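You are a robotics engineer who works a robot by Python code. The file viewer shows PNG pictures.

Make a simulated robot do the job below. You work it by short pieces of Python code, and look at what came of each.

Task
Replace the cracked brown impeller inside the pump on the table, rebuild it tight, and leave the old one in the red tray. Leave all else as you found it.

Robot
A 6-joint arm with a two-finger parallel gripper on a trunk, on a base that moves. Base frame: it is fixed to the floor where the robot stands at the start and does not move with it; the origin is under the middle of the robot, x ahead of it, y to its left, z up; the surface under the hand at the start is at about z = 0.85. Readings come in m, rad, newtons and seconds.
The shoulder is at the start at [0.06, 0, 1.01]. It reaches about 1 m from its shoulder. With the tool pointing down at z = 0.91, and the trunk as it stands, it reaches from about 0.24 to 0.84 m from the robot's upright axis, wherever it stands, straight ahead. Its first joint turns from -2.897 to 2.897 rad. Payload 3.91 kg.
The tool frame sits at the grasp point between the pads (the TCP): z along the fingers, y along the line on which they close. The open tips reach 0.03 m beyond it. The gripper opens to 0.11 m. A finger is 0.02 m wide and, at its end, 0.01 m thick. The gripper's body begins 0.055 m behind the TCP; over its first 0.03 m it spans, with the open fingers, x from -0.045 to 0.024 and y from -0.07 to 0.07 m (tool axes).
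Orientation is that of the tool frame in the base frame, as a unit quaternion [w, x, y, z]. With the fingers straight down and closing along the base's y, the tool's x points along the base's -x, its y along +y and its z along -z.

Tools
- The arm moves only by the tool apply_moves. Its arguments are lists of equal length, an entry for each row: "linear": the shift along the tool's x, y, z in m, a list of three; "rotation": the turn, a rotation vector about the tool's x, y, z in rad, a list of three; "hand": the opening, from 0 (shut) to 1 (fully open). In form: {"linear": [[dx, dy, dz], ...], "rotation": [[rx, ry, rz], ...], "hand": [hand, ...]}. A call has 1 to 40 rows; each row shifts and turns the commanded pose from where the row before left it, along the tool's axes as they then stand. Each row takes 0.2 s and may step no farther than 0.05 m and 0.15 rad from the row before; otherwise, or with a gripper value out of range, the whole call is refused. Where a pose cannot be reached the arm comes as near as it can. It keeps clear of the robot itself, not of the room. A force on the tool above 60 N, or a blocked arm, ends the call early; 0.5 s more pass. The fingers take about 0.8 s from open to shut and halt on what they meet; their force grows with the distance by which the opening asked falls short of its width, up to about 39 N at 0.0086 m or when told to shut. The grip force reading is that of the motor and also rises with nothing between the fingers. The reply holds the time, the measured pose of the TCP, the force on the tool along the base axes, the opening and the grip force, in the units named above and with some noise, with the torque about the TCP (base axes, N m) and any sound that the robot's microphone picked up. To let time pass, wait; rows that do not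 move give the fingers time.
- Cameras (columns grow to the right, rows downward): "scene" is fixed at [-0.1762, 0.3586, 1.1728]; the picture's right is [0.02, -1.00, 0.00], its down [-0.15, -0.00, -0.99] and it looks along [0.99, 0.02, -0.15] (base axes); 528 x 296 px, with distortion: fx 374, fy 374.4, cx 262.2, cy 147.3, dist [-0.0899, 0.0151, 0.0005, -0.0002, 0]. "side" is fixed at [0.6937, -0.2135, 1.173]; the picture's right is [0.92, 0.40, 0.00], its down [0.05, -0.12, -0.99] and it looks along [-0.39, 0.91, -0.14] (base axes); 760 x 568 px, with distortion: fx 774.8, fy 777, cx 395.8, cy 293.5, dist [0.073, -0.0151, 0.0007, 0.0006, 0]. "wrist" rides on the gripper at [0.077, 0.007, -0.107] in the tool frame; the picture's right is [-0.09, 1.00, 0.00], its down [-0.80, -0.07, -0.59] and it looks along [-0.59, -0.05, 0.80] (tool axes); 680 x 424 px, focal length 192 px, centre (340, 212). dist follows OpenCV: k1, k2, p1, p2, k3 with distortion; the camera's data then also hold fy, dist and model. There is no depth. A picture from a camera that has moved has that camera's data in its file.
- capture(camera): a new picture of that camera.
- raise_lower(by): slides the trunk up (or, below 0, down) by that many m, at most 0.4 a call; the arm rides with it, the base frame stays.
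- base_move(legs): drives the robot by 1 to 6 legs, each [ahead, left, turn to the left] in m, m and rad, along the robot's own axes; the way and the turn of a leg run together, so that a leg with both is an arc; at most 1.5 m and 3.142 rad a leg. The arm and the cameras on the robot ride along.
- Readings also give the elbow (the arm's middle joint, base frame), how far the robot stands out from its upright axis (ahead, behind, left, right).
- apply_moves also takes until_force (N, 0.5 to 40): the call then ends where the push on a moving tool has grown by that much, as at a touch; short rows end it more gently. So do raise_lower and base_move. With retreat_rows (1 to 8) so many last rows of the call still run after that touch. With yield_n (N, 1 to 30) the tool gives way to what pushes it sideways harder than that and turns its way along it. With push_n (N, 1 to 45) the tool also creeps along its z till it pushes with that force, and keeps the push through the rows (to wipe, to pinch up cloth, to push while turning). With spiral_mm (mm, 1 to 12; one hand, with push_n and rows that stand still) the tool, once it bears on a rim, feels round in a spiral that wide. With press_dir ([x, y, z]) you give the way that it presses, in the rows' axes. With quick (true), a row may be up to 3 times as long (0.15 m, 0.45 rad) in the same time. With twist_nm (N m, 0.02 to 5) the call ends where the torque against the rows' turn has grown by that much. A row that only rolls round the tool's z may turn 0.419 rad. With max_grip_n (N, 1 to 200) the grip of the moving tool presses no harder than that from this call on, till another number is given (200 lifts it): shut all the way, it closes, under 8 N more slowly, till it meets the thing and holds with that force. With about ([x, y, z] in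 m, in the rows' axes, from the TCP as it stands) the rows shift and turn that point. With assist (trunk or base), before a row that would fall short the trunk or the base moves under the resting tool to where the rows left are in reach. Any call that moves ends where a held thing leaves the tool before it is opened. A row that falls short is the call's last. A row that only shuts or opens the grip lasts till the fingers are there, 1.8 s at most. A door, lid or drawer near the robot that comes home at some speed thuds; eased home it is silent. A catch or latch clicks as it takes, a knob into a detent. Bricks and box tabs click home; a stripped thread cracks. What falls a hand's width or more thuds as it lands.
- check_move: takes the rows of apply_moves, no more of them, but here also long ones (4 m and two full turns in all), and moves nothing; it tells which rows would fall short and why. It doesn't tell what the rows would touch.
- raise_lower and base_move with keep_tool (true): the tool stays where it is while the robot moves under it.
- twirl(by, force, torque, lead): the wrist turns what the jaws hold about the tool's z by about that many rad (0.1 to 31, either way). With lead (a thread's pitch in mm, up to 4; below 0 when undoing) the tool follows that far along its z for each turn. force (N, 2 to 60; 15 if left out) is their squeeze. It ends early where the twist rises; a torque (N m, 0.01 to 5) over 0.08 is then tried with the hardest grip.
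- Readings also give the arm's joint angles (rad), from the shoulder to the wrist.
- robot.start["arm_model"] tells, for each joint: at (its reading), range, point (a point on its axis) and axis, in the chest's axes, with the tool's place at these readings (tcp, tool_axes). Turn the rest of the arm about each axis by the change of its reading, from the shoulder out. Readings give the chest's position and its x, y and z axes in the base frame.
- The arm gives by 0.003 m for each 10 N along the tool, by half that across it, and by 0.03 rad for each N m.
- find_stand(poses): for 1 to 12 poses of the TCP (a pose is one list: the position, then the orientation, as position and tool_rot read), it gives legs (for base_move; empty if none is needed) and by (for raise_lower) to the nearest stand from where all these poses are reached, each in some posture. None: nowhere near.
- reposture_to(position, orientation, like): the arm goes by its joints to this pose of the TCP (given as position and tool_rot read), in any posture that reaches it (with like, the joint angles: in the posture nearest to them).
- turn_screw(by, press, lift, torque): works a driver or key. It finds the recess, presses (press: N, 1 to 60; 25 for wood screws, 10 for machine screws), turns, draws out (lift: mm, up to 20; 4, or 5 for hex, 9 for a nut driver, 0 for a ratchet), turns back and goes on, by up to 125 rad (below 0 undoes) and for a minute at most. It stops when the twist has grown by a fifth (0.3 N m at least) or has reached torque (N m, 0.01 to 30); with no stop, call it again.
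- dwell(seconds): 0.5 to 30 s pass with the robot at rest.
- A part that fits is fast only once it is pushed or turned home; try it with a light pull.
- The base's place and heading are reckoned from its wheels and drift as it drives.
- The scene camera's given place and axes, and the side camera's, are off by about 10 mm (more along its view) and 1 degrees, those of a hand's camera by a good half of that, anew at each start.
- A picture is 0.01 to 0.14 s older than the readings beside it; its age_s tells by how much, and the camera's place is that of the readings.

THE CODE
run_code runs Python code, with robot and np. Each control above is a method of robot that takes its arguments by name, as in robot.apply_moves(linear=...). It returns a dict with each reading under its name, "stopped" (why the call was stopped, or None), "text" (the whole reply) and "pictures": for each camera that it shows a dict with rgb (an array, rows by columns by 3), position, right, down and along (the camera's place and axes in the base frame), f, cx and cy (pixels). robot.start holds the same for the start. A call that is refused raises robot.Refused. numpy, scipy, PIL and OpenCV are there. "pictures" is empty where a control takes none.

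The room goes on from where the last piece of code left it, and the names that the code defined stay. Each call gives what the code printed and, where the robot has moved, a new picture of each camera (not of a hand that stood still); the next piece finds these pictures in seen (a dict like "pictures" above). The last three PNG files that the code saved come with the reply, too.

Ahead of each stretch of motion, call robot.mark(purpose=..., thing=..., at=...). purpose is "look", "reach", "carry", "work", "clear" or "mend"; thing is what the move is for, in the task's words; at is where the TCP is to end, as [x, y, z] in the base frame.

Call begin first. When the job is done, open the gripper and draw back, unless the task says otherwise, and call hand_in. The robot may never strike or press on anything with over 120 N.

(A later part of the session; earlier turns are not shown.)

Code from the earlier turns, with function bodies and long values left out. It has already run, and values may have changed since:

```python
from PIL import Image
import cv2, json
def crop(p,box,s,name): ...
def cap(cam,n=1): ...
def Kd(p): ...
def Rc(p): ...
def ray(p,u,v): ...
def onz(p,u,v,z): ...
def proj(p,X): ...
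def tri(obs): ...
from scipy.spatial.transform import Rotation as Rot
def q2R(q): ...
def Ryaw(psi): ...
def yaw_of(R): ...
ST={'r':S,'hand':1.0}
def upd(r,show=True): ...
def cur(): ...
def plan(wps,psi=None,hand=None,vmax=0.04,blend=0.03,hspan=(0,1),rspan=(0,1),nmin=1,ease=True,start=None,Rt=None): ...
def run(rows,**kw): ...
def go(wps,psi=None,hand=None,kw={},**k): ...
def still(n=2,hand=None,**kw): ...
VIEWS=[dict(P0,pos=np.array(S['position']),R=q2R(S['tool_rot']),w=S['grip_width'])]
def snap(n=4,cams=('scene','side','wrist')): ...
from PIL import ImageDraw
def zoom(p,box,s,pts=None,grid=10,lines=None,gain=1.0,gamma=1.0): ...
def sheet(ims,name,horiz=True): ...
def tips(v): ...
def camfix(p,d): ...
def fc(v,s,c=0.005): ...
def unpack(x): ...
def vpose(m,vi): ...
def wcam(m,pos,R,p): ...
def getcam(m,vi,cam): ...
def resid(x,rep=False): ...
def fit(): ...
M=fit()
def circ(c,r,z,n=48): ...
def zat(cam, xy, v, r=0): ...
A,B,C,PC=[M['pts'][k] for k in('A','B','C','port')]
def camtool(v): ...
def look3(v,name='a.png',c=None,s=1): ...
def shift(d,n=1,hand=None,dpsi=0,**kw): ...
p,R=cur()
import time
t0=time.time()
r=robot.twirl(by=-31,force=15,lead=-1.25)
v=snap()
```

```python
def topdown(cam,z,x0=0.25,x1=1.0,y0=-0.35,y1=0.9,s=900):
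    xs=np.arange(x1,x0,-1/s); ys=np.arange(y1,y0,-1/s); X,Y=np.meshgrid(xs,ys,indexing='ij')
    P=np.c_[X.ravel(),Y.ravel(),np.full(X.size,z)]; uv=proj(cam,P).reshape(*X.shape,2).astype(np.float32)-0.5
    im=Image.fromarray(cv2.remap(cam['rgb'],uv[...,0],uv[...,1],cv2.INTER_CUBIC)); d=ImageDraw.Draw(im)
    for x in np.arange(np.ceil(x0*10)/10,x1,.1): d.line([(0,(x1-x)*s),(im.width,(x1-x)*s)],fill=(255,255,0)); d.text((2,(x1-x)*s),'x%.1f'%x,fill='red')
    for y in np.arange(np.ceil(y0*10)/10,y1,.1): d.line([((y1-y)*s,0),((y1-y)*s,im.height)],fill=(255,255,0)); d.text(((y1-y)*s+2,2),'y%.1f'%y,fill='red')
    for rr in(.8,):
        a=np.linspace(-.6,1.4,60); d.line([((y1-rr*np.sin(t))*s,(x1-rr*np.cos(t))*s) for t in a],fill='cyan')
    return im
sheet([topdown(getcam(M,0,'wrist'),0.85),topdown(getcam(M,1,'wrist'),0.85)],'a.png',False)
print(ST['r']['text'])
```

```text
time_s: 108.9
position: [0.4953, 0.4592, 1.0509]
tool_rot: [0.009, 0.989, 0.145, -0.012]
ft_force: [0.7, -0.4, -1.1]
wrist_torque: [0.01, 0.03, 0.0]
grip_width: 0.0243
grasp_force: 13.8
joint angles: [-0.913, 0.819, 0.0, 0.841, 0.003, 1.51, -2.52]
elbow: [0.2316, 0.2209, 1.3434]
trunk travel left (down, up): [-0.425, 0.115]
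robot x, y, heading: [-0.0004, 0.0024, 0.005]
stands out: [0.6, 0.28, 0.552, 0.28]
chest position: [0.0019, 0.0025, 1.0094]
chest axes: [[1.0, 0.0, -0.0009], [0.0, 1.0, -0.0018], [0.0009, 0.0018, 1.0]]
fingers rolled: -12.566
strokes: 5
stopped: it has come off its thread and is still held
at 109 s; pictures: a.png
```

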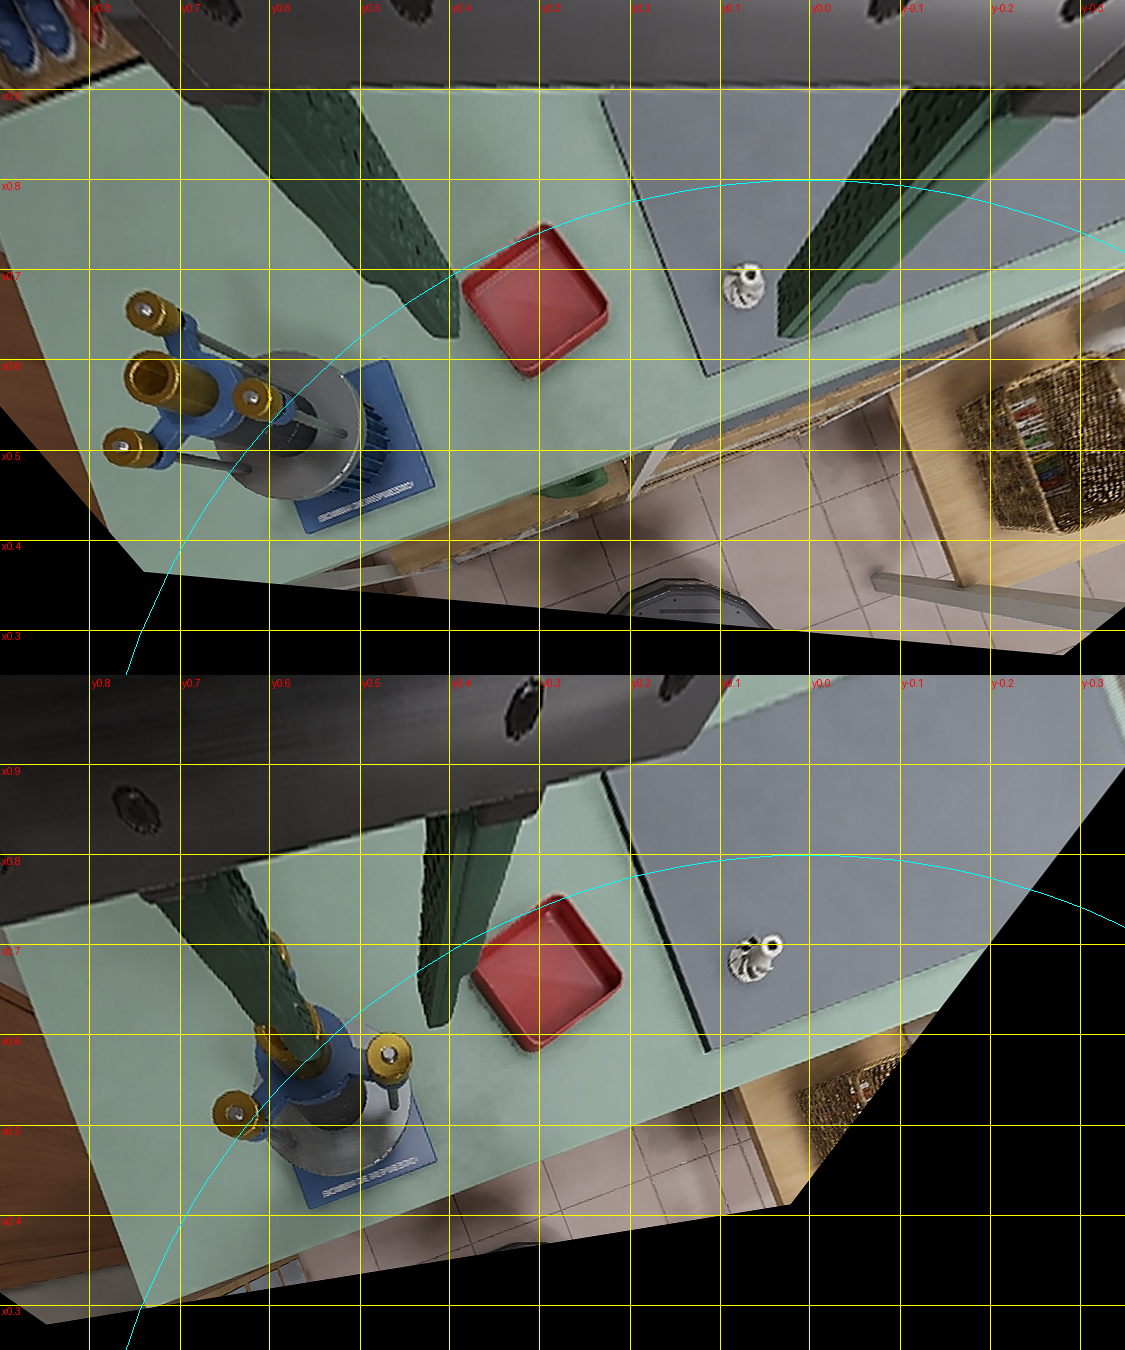

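```python
def meas():
    r=ST['r']; p1,R1=np.array(r['position'],float),q2R(r['tool_rot'])
    p2,R2=camtool({'wrist':robot.capture(camera='wrist')['pictures']['wrist']})
    return (p1+p2)/2,Rot.from_matrix([R1,R2]).mean().as_matrix()
def reset_est(): ST['est']=meas(); ST['n']=1; ST['nr']=1
def cur(): return ST['est']
def run(rows,**kw):
    p,R=ST['est']; p0=p.copy()
    r=robot.apply_moves(**rows,**kw); ST['hand']=rows['hand'][-1]; upd(r)
    pm,Rm=meas()
    if r['stopped'] or any(k in kw for k in('push_n','yield_n','spiral_mm','assist')): ST['est']=(pm,Rm); ST['n']=1; ST['nr']=1
    else:
        for l,w in zip(rows['linear'],rows['rotation']): p=p+R@np.array(l); R=R@Rot.from_rotvec(w).as_matrix()
        n=ST['n'] if np.linalg.norm(p-p0)<0.1 else 0.5
        nr=ST['nr']; dr=Rot.from_matrix(Rm@R.T).as_rotvec()
        print('    miss mm',((pm-p)*1e3).round(1),'rot',dr.round(4))
        ST['est']=(p+(pm-p)/(n+1),Rot.from_rotvec(dr/(nr+1)).as_matrix()@R); ST['n']=min(n+1,3); ST['nr']=min(nr+1,3)
    ST['meas']=(pm,Rm); print('    est',ST['est'][0].round(4),'z',ST['est'][1][:,2].round(4))
    return r
def snap(n=4,cams=('scene','side','wrist')):
    v={c:cap(c,n) for c in cams}; v['pos'],v['R']=meas(); v['w']=ST['r']['grip_width']; VIEWS.append(v); print('view',len(VIEWS)-1); return v
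def twirl(**k):
    r=robot.twirl(**k); upd(r); reset_est(); ST['hand']=0.0 if r['grasp_force']>3 else r['grip_width']/0.11; return r
def touch(d,f=2.0,step=0.003,**kw):
    n=int(np.ceil(d/step)); return shift([0,0,-d],n=n,until_force=f,**kw)
reset_est(); ST['hand']=0.0
NUT={'A':[0.51,0.32],'B':[0.53,0.267],'C':[0.55,0.214]}
p,R=cur()
robot.mark(purpose='carry',thing='first thumb nut',at=[*NUT['A'],0.8825])
rows=plan([[p[0],p[1],1.085],[*NUT['A'],1.03],[*NUT['A'],0.892]],2.1,vmax=0.03,blend=[0.012,0.06],rspan=(0.1,0.92))
print(len(rows['hand']),np.round(rows['linear'][:3],4),robot.check_move(**rows)['text'])
r=run(rows,max_grip_n=15)
r=touch(0.016,2.0)
v=snap(); look3(v)
```

```text
14 [[-0.0002  0.0001 -0.0083]
 [-0.0006  0.0009 -0.0186]
 [-0.0042  0.0224  0.0023]] every row is in reach
t 112.1 pos [0.5104, 0.3217, 0.8943] yaw 2.101 zaxis [-0.0015  0.0055 -1.    ] F [0.0, 0.3, -0.5] T [0.03, -0.04, -0.01] w 0.0243 g 13.8 j7 -1.368 stop: None
    joints allow a turn about the tool's z of: [4.363, -1.571]
    miss mm [0.8 0.3 2.1] rot [0.007  0.0016 0.0016]
    est [0.5105 0.3202 0.8934] z [-8.0e-04  3.5e-03 -1.0e+00]
t 113.8 pos [0.5099, 0.3217, 0.8822] yaw 2.101 zaxis [-0.0015  0.0055 -1.    ] F [-0.9, -0.5, 0.6] T [-0.04, 0.01, 0.04] w 0.0241 g 13.2 j7 -1.368 stop: stopped in row 6: the force on the tool changed by as much as was asked; the commanded pose now lies on the row's line, as far along as the tool got
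    joints allow a turn about the tool's z of: [4.363, -1.571] | stopped in row 6: the force on the tool changed by as much as was asked; the commanded pose now lies on the row's line, as far along as the tool got
    est [0.5097 0.3212 0.8814] z [-0.0018  0.0057 -1.    ]
view 6
at 114 s; pictures: scene, wrist, side, a.png
```

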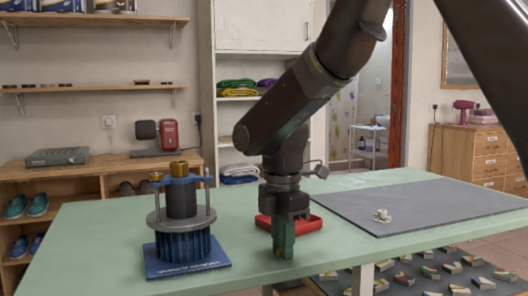

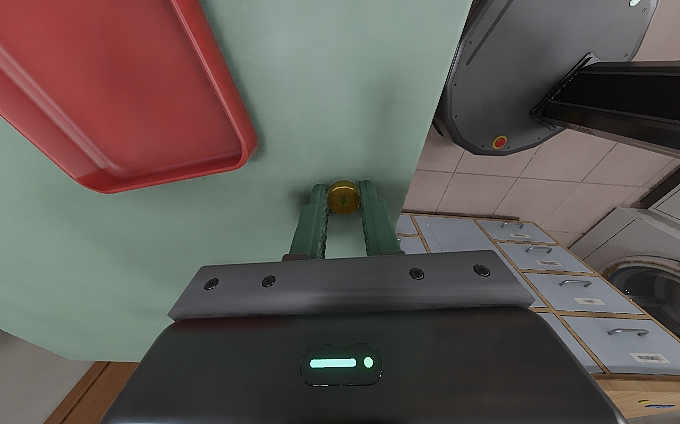

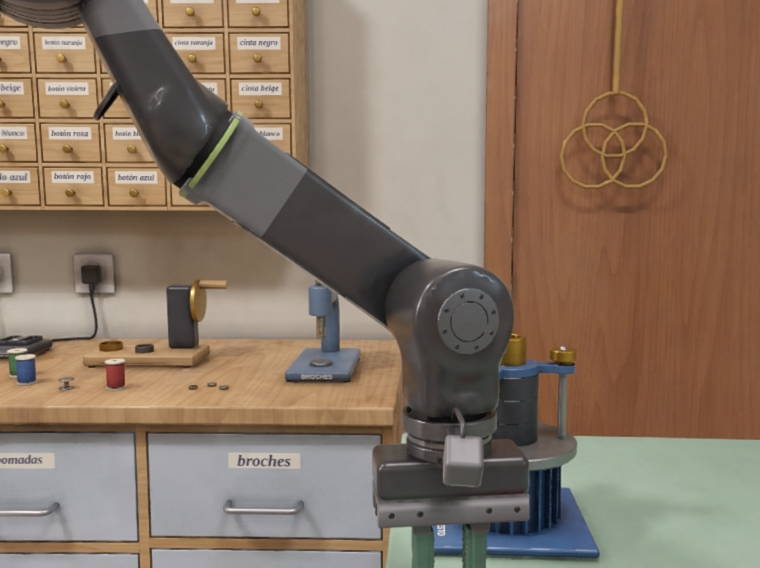

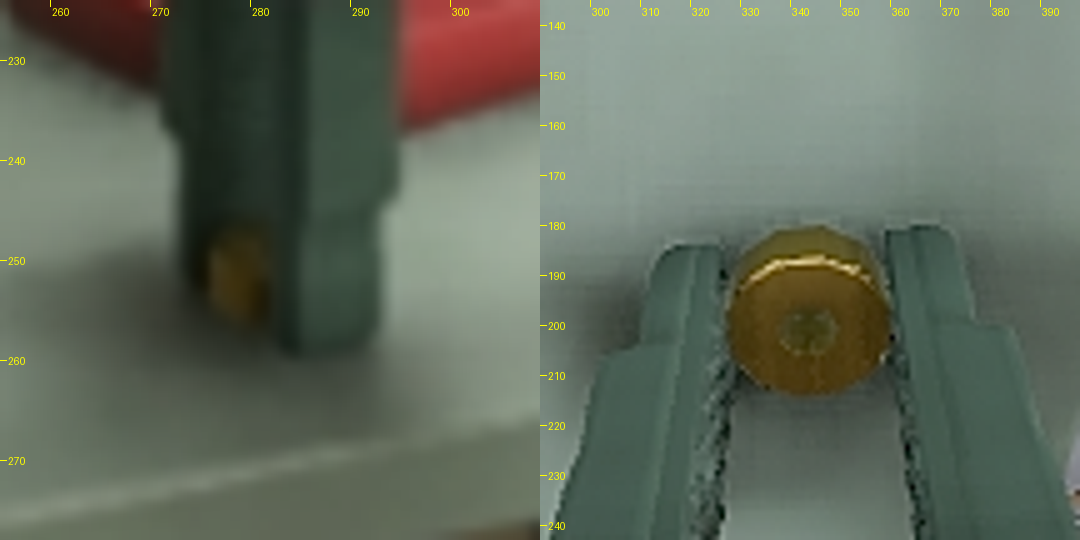

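```python
def cat(*rs): return {k:sum((r_[k] for r_ in rs),[]) for k in('linear','rotation','hand')}
def hold(n,h): return dict(linear=[[0,0,0]]*n,rotation=[[0,0,0]]*n,hand=[h]*n)
PUT={'A':(cur()[0].copy(),yaw_of(cur()[1]))}
def release_and_go(h,wps,psi,hand=None,**k):
    ST['hand']=h
    return run(cat(hold(1,h),plan(wps,psi,hand,**k)))
p,R=cur()
robot.mark(purpose='reach',thing='second thumb nut of the pump',at=[B[0],B[1],1.0425])
r=release_and_go(0.335,[[p[0],p[1],1.10],[B[0],B[1],1.10],[B[0],B[1],1.068]],1.02,vmax=0.045,blend=[0.07,0.025],rspan=(0.1,0.9))
v=snap(); look3(v)
def W_(v): return wcam(M,v['pos'],v['R'],v['wrist'])
print(proj(W_(v),B))
```

```text
t 117.5 pos [0.4622, 0.5443, 1.0664] yaw 1.015 zaxis [ 0.0047 -0.0043 -1.    ] F [0.1, 0.2, -0.3] T [-0.01, -0.01, -0.01] w 0.0372 g 0.0 j7 0.014 stop: None
    joints allow a turn about the tool's z of: [2.967, -2.967]
    miss mm [-0.6  0.6 -2.1] rot [-0.0037 -0.0036 -0.004 ]
    est [0.4625 0.5441 1.0666] z [ 0.0018 -0.0018 -1.    ]
view 7
[[342.73580301 186.51322631]]
at 117 s; pictures: scene, wrist, side, a.png
```

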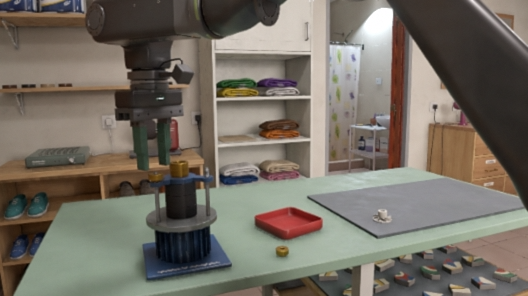

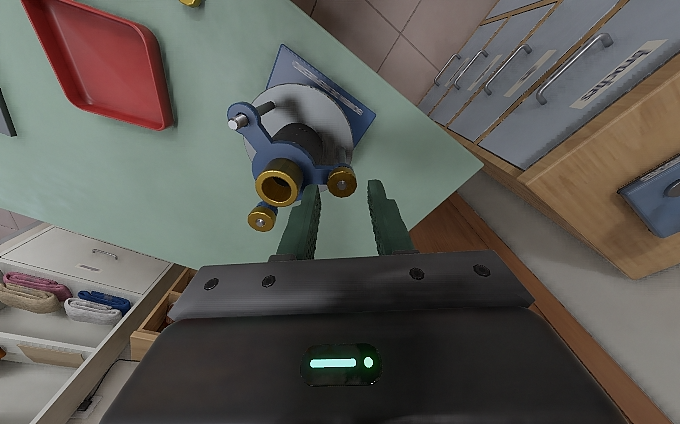

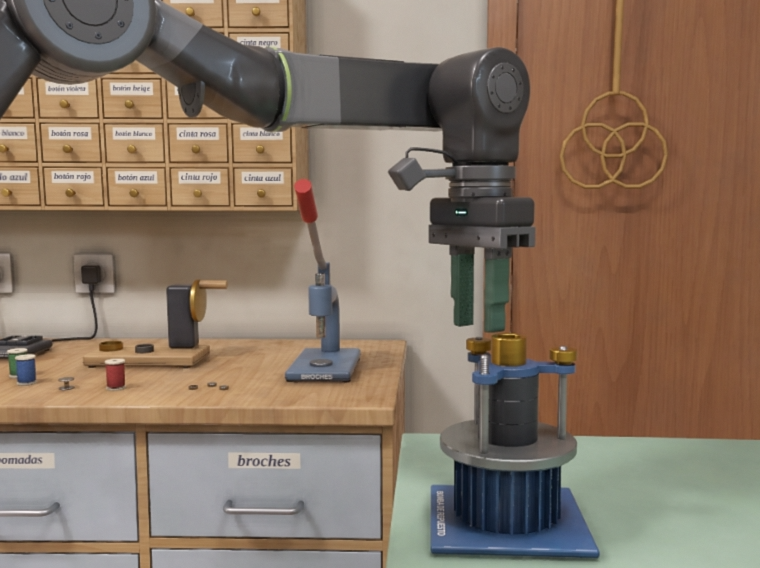

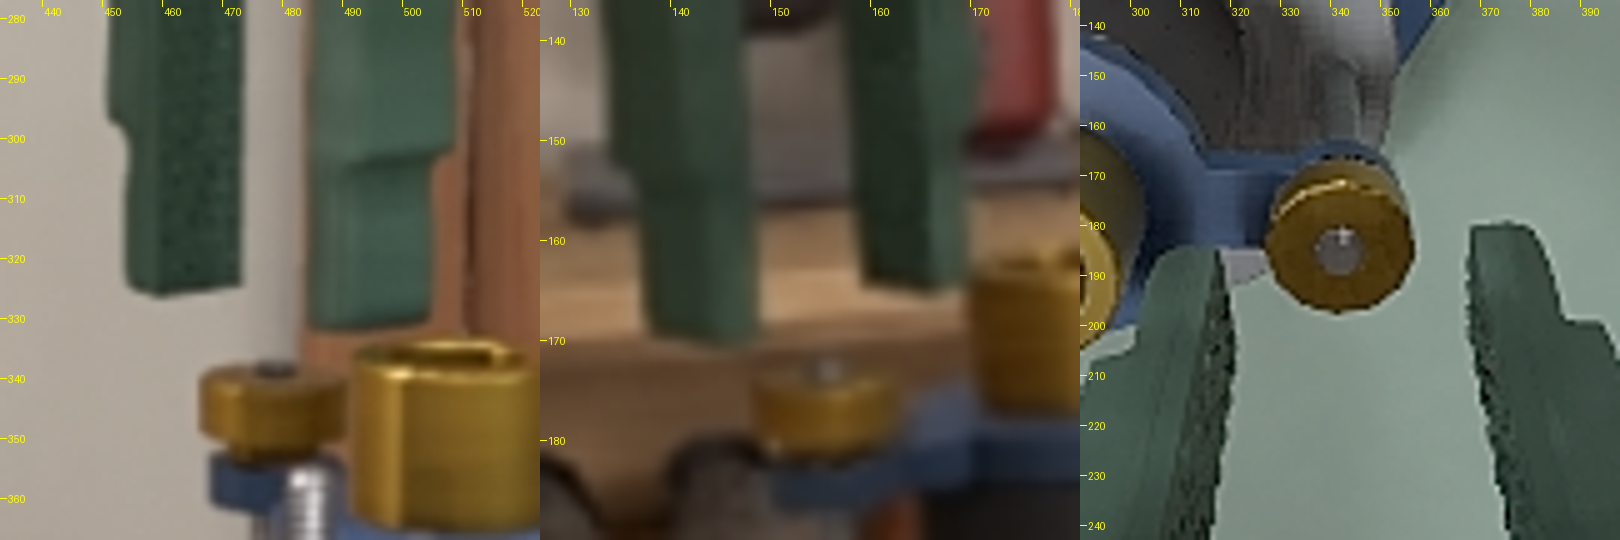

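```python
def Wc():
    p,R=cur(); return wcam(M,p,R,VIEWS[-1]['wrist'])
p,R=cur(); print('axis px',proj(Wc(),[p+R@np.array([0,0,z]) for z in(0.0165,0.0187,0.03)]).round(1).tolist())
b=onz(Wc(),342,185.7,1.0257); print(b)
b=(b+B)/2
r=go([[b[0],b[1],1.0425]],1.02,0.32,vmax=0.012)
v=snap(); look3(v)
```

```text
axis px [[343.8, 201.9], [343.7, 200.3], [343.6, 192.7]]
[0.46329097 0.5429068  1.0257    ]
t 118.7 pos [0.4645, 0.5447, 1.0415] yaw 1.024 zaxis [-0.001   0.0017 -1.    ] F [-0.1, 0.0, -0.5] T [0.01, 0.02, 0.0] w 0.0361 g 0.0 j7 0.005 stop: None
    joints allow a turn about the tool's z of: [2.967, -2.967]
    miss mm [ 1.5  1.1 -0.6] rot [0.002  0.0003 0.0036]
    est [0.4637 0.5438 1.0423] z [-1.e-04  7.e-04 -1.e+00]
view 8
at 119 s; pictures: scene, wrist, side, a.png
```

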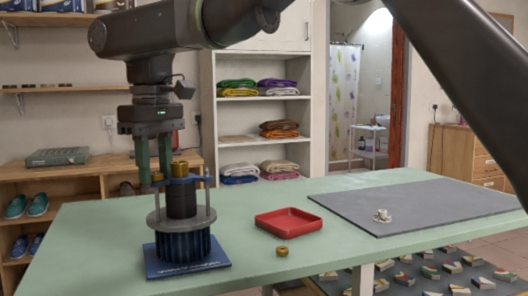

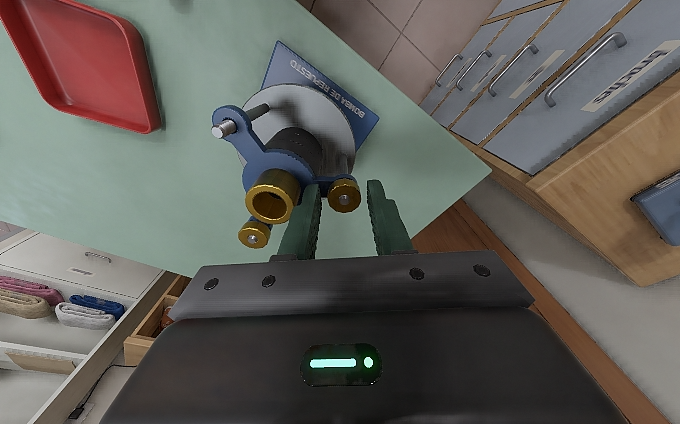

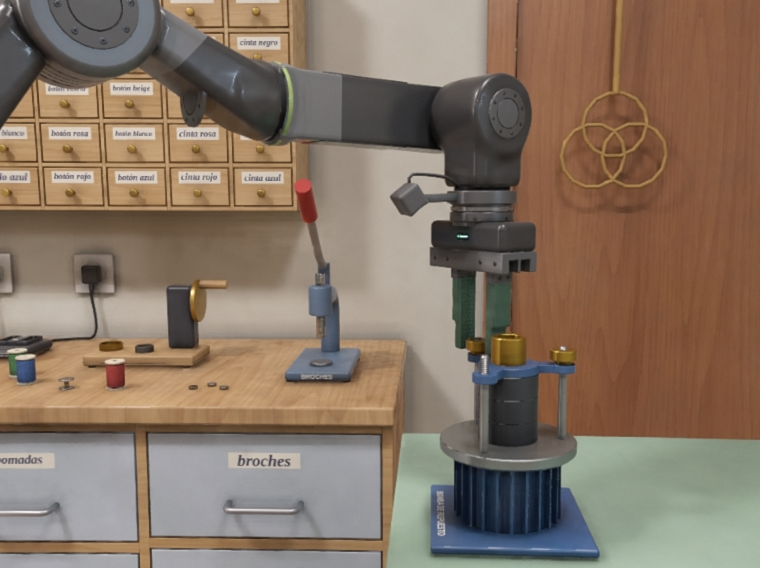

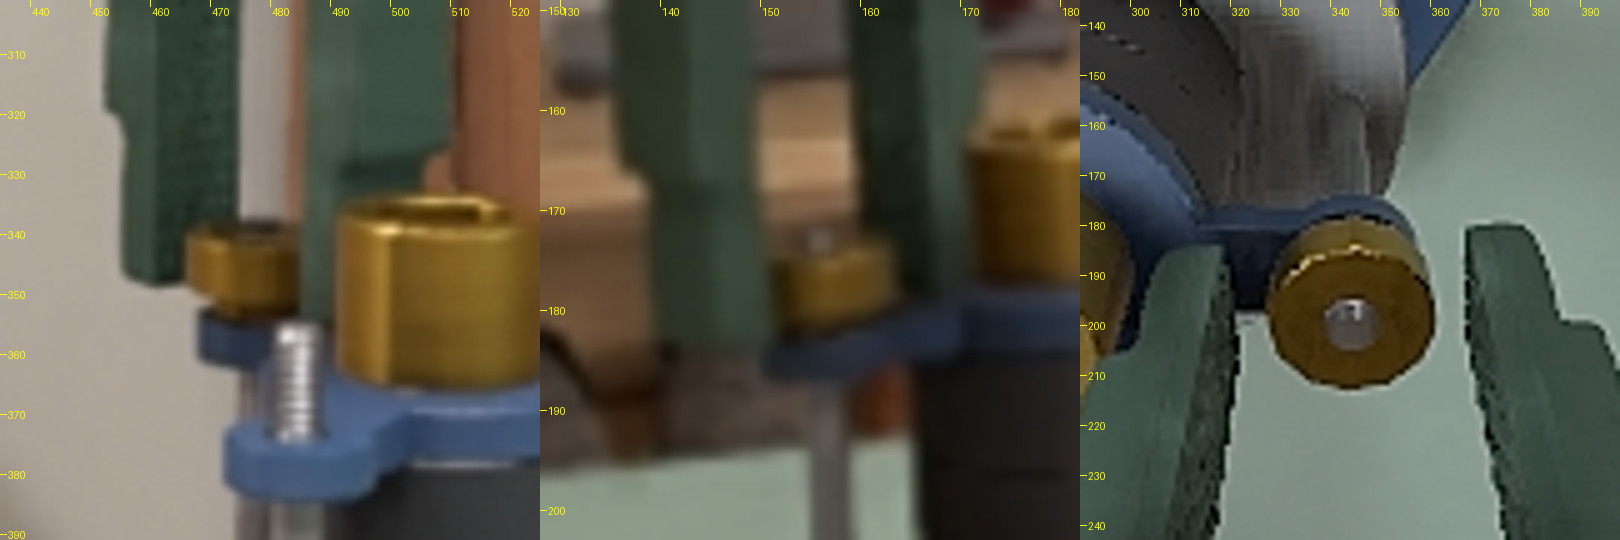

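```python
robot.mark(purpose='work',thing='second thumb nut of the pump',at=[B[0],B[1],1.048])
rows=dict(linear=[[0.0006,0.0004,0],[0,0,0],[0,0,0],[0,0,0]],rotation=[[0,0,0],[0,0,0],[0,0,-0.03],[0,0,-0.03]],hand=[0.29,0,0,0])
r=run(rows,max_grip_n=200)
v=snap(); look3(v)
```

```text
t 120.1 pos [0.4629, 0.5448, 1.0426] yaw 1.075 zaxis [-0.001   0.0017 -1.    ] F [0.1, 3.1, 0.0] T [0.0, -0.02, -0.12] w 0.0245 g 39.2 j7 -0.049 stop: None
    joints allow a turn about the tool's z of: [2.967, -2.967]
    miss mm [0.5 0.9 0.4] rot [ 0.0009  0.0011 -0.0045]
    est [0.4632 0.5437 1.0424] z [-4.e-04  9.e-04 -1.e+00]
view 9
at 120 s; pictures: scene, wrist, side, a.png
```

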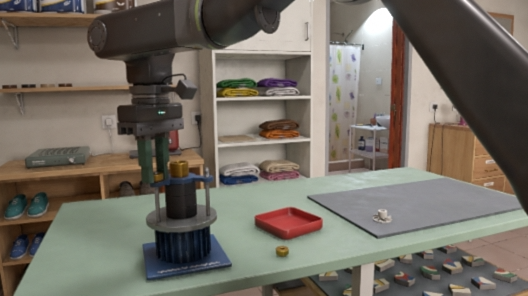

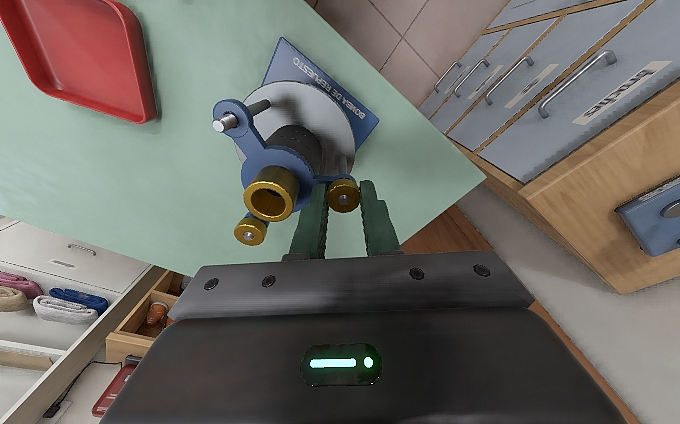

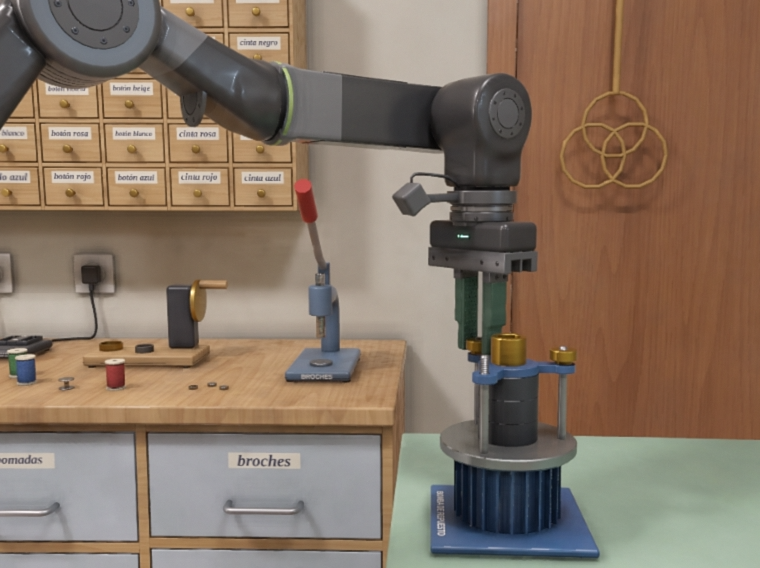

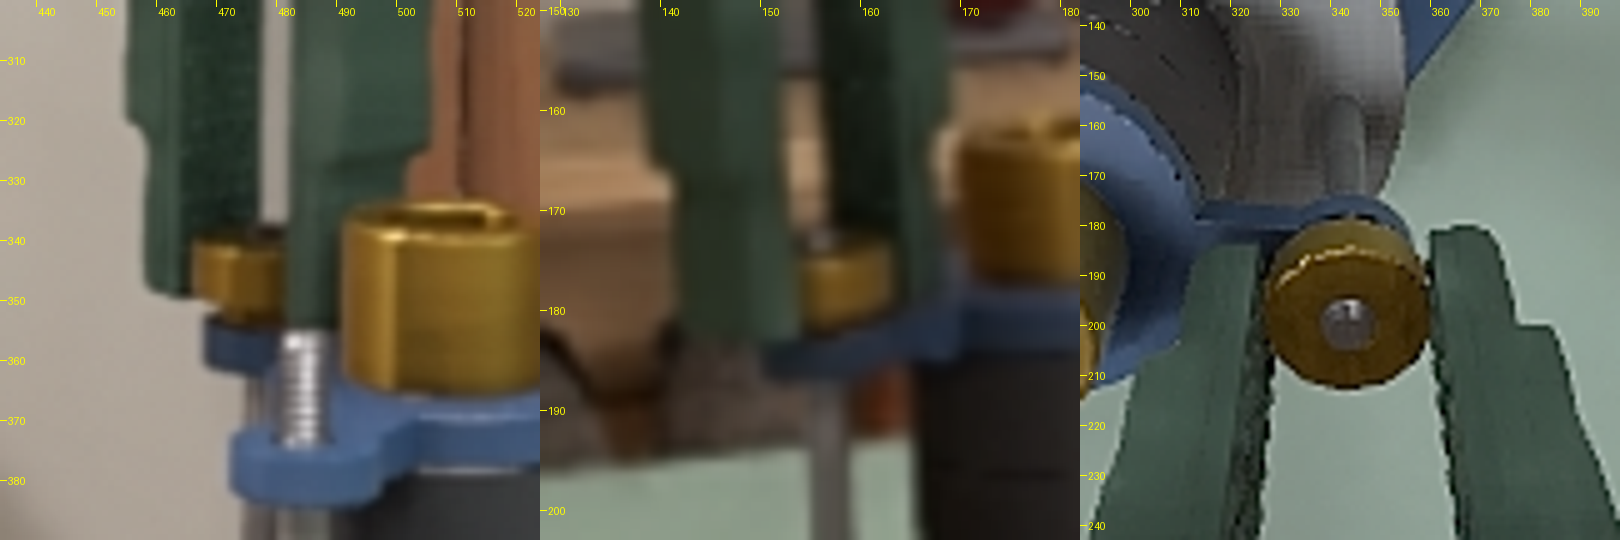

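```python
r=twirl(by=-31,force=15,torque=0.8,lead=-1.25)
v=snap(); look3(v)
```

```text
t 192.4 pos [0.4627, 0.5444, 1.0454] yaw -2.595 zaxis [ 8.0e-04  4.4e-03 -1.0e+00] F [0.9, 0.7, 1.2] T [0.0, 0.01, 0.03] w 0.0389 g 0.1 j7 -2.66 stop: None
    mean force: [0.15, 0.0, 0.07] | fingers rolled: -18.326 | strokes: 7
view 10
at 192 s; pictures: scene, wrist, side, a.png
```

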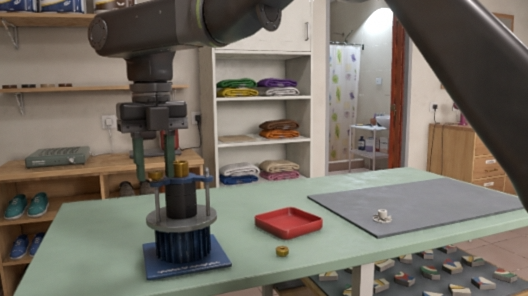

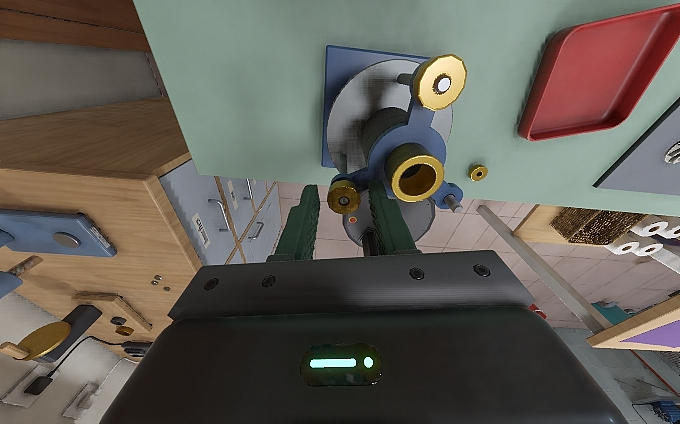

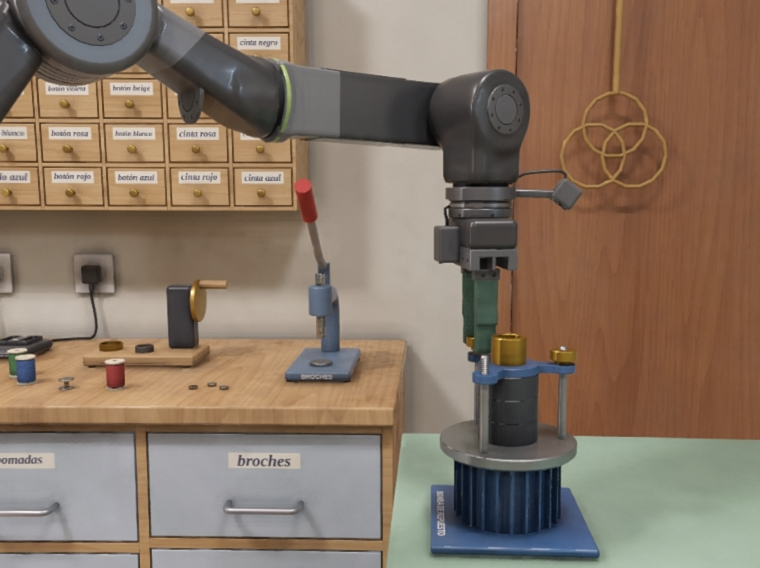

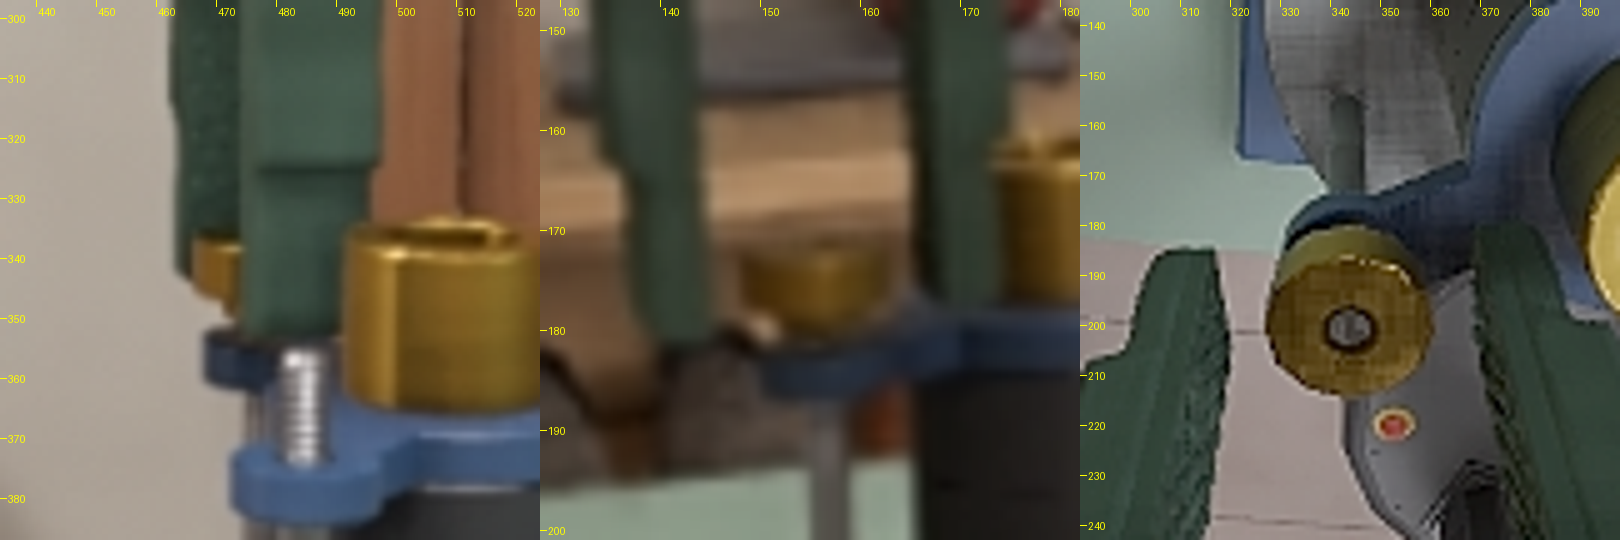

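```python
r=twirl(by=-18,force=15,lead=-1.25)
v=snap(); look3(v)
```

```text
t 234.1 pos [0.4631, 0.5439, 1.0529] yaw -2.590 zaxis [-0.0036  0.0052 -1.    ] F [0.2, 0.1, -1.1] T [0.0, 0.02, 0.03] w 0.0246 g 14.6 j7 -2.667 stop: it has come off its thread and is still held
    fingers rolled: -9.425 | strokes: 4 | stopped: it has come off its thread and is still held
view 11
at 234 s; pictures: scene, wrist, side, a.png
```

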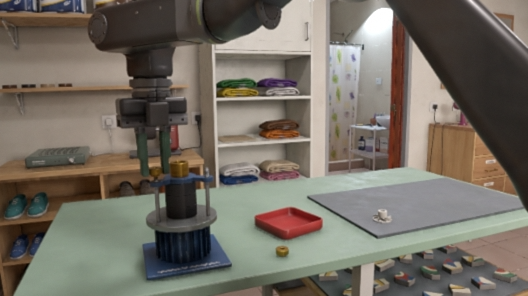

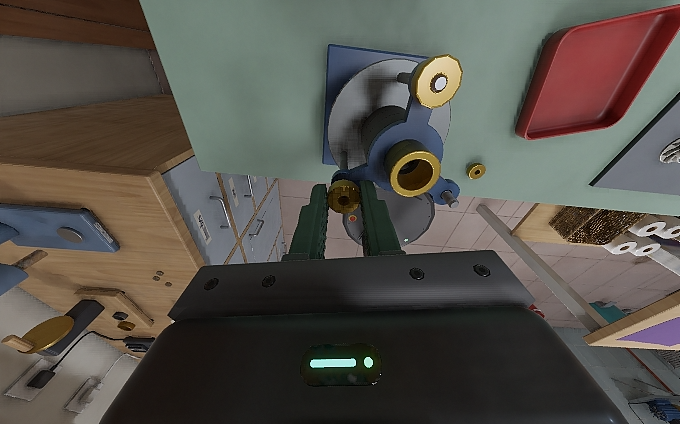

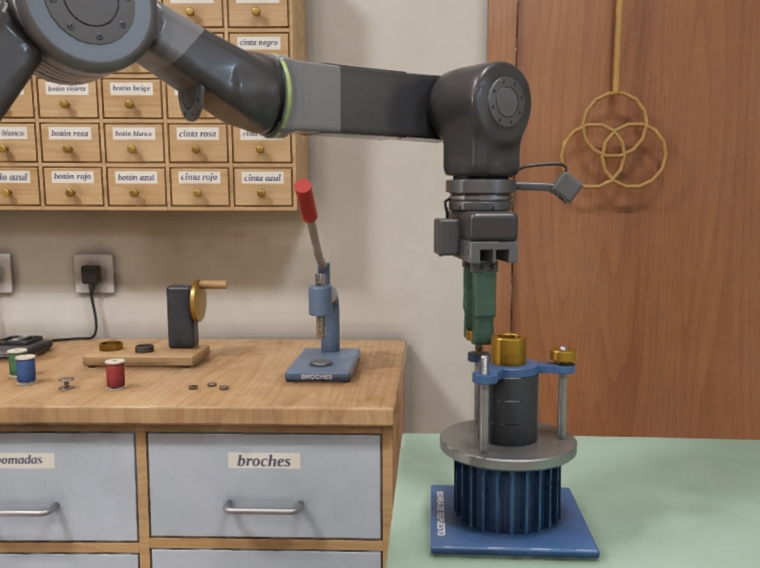

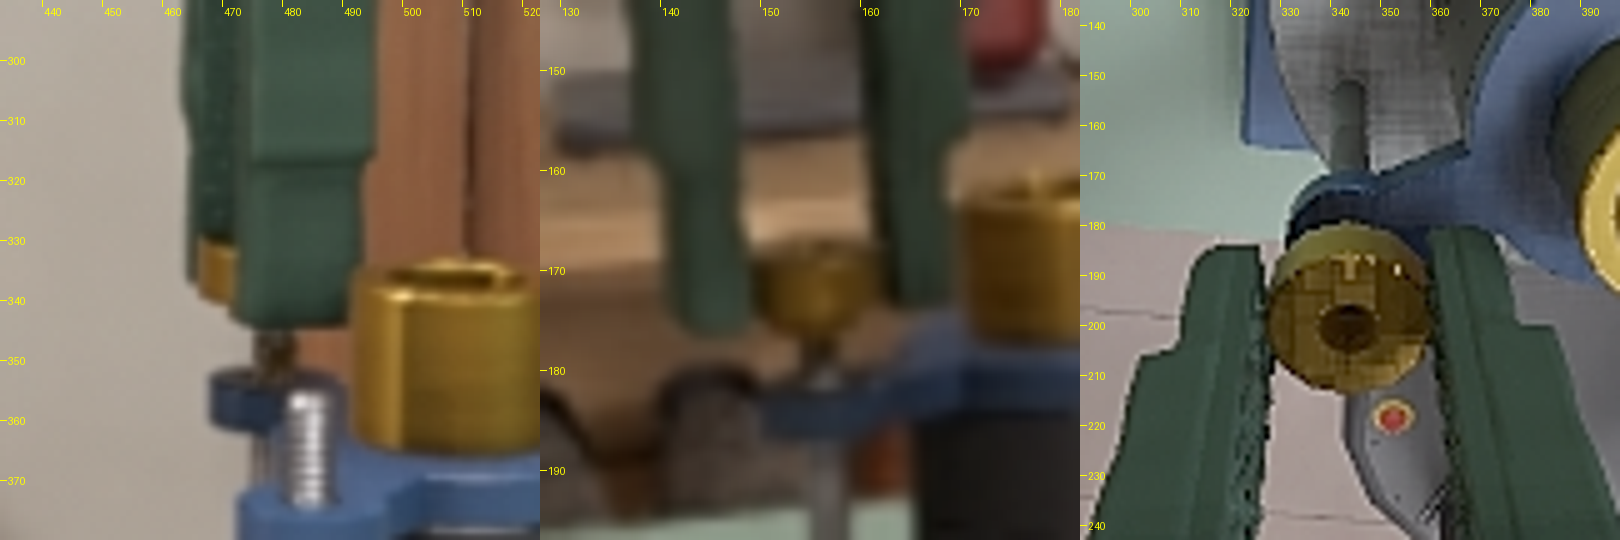

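```python
p,R=cur()
robot.mark(purpose='carry',thing='second thumb nut',at=[*NUT['B'],0.882])
r=go([[p[0],p[1],1.095],[*NUT['B'],1.08],[*NUT['B'],0.890]],2.1,vmax=0.042,blend=[0.02,0.09],rspan=(0.08,0.92),kw=dict(max_grip_n=15))
r=touch(0.015,2.0)
assert r['stopped'] and abs(cur()[0][2]-0.8818)<0.003
PUT['B']=(cur()[0].copy(),yaw_of(cur()[1])); vB=snap()
p,R=cur()
robot.mark(purpose='reach',thing='third thumb nut of the pump',at=[C[0],C[1],1.042])
r=release_and_go(0.335,[[p[0],p[1],1.10],[C[0],C[1],1.10],[C[0],C[1],1.068]],0.91,vmax=0.045,blend=[0.09,0.025],rspan=(0.1,0.9))
v=snap(); look3(v); print(proj(Wc(),C))
```

```text
t 237.8 pos [0.5285, 0.269, 0.8887] yaw 2.103 zaxis [ 0. -0. -1.] F [-0.7, -0.4, 0.1] T [0.0, -0.03, 0.0] w 0.0246 g 14.1 j7 -1.463 stop: None
    joints allow a turn about the tool's z of: [4.363, -1.396]
    miss mm [-1.2  1.2 -1.6] rot [-0.0008  0.0015  0.0047]
    est [0.5292 0.2678 0.8889] z [-8.e-04 -4.e-04 -1.e+00]
t 239.1 pos [0.5291, 0.2673, 0.8825] yaw 2.106 zaxis [ 0. -0. -1.] F [0.0, 0.0, -0.2] T [-0.04, 0.01, 0.01] w 0.0246 g 14.6 j7 -1.464 stop: stopped in row 4: the force on the tool changed by as much as was asked; the commanded pose now lies on the row's line, as far along as the tool got
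    joints allow a turn about the tool's z of: [4.363, -1.396] | stopped in row 4: the force on the tool changed by as much as was asked; the commanded pose now lies on the row's line, as far along as the tool got
    est [0.5289 0.2668 0.882 ] z [-1.6e-03 -2.0e-04 -1.0e+00]
view 12
t 242.5 pos [0.5552, 0.5321, 1.068] yaw 0.905 zaxis [ 0.0054  0.0026 -1.    ] F [-1.2, -0.3, 0.5] T [-0.01, 0.06, 0.01] w 0.0364 g 0.0 j7 0.007 stop: None
    joints allow a turn about the tool's z of: [2.967, -2.967]
    miss mm [ 2.7  1.5 -0.1] rot [ 0.0038 -0.0044 -0.0049]
    est [0.5537 0.5301 1.068 ] z [ 0.0022  0.0019 -1.    ]
view 13
[[344.23220677 183.31747126]]
at 242 s; pictures: scene, wrist, side, a.png
```

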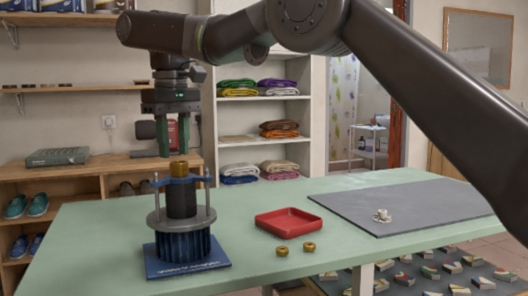

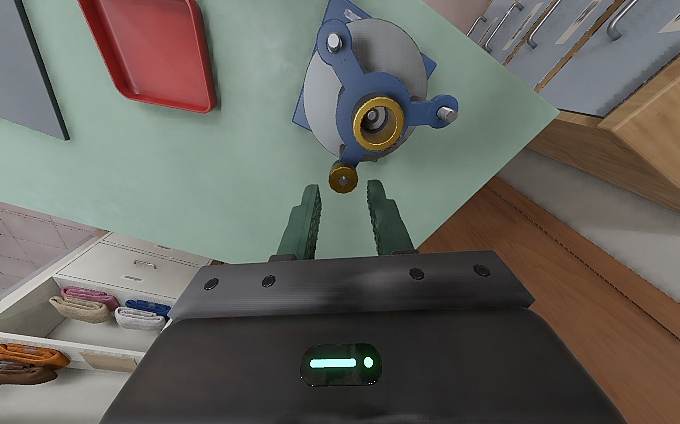

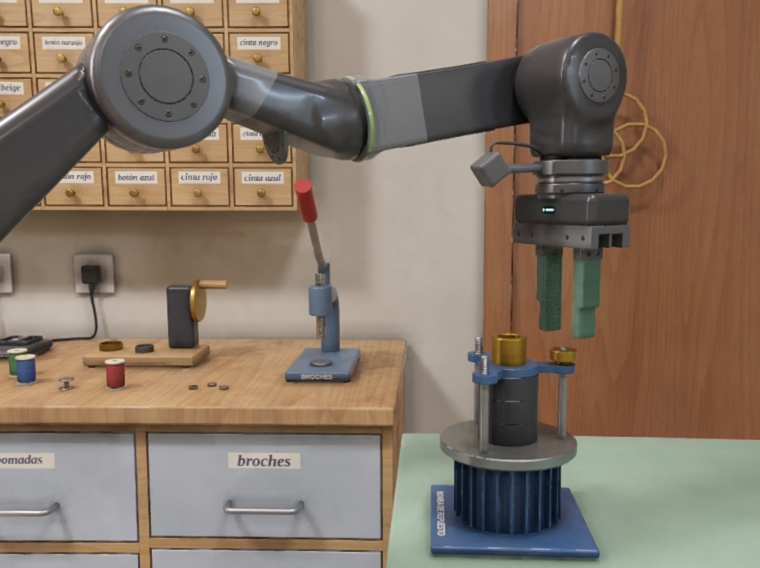

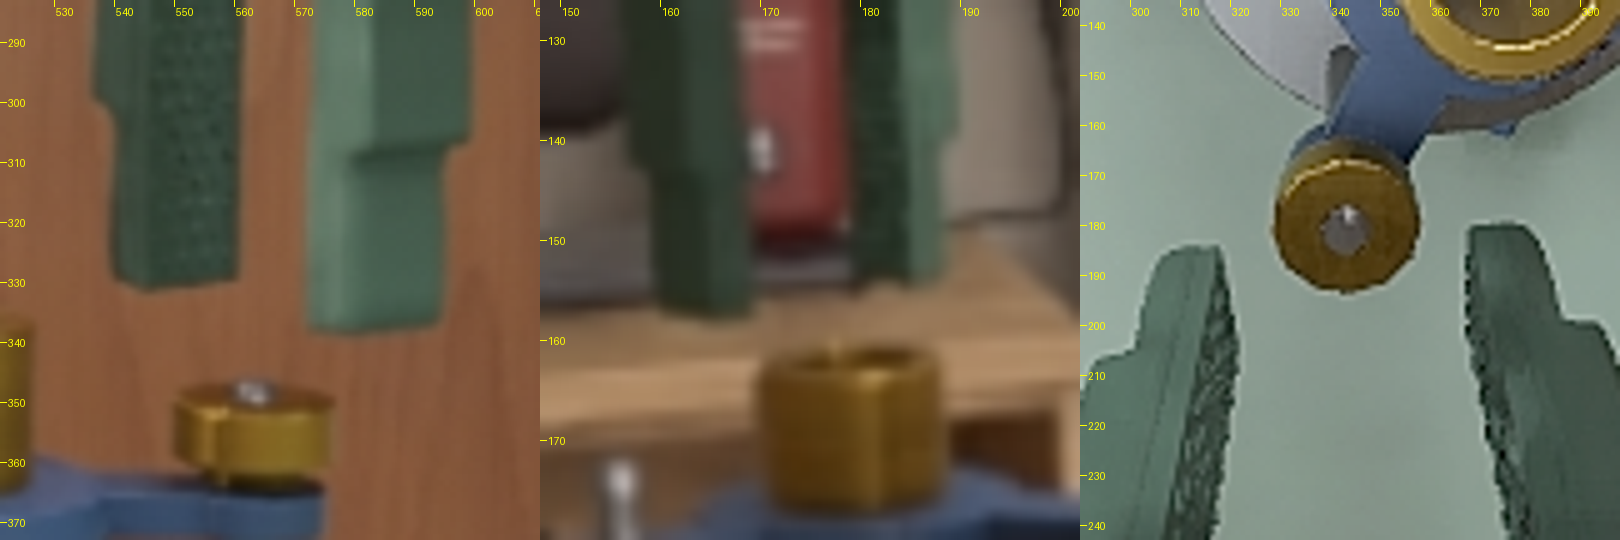

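```python
sheet([zoom(v['wrist'],(300,10,470,170),6,gamma=.8)],'b.png')
c=onz(Wc(),343,181.7,1.0257); print(c)
r=go([[c[0],c[1],1.0422]],0.91,0.32,vmax=0.012)
v=snap(); look3(v)
```

```text
[0.55161803 0.52729251 1.0257    ]
t 243.6 pos [0.5515, 0.5265, 1.0428] yaw 0.902 zaxis [ 2.7e-03 -9.0e-04 -1.0e+00] F [-0.4, -0.4, -0.1] T [0.03, -0.01, 0.0] w 0.0353 g 0.0 j7 0.007 stop: None
    joints allow a turn about the tool's z of: [2.967, -2.967]
    miss mm [-0.  -0.1  0.3] rot [ 0.0003 -0.002  -0.0062]
    est [0.5516 0.5272 1.0423] z [ 7.e-04  1.e-04 -1.e+00]
view 14
at 244 s; pictures: scene, wrist, side, b.png, a.png
```

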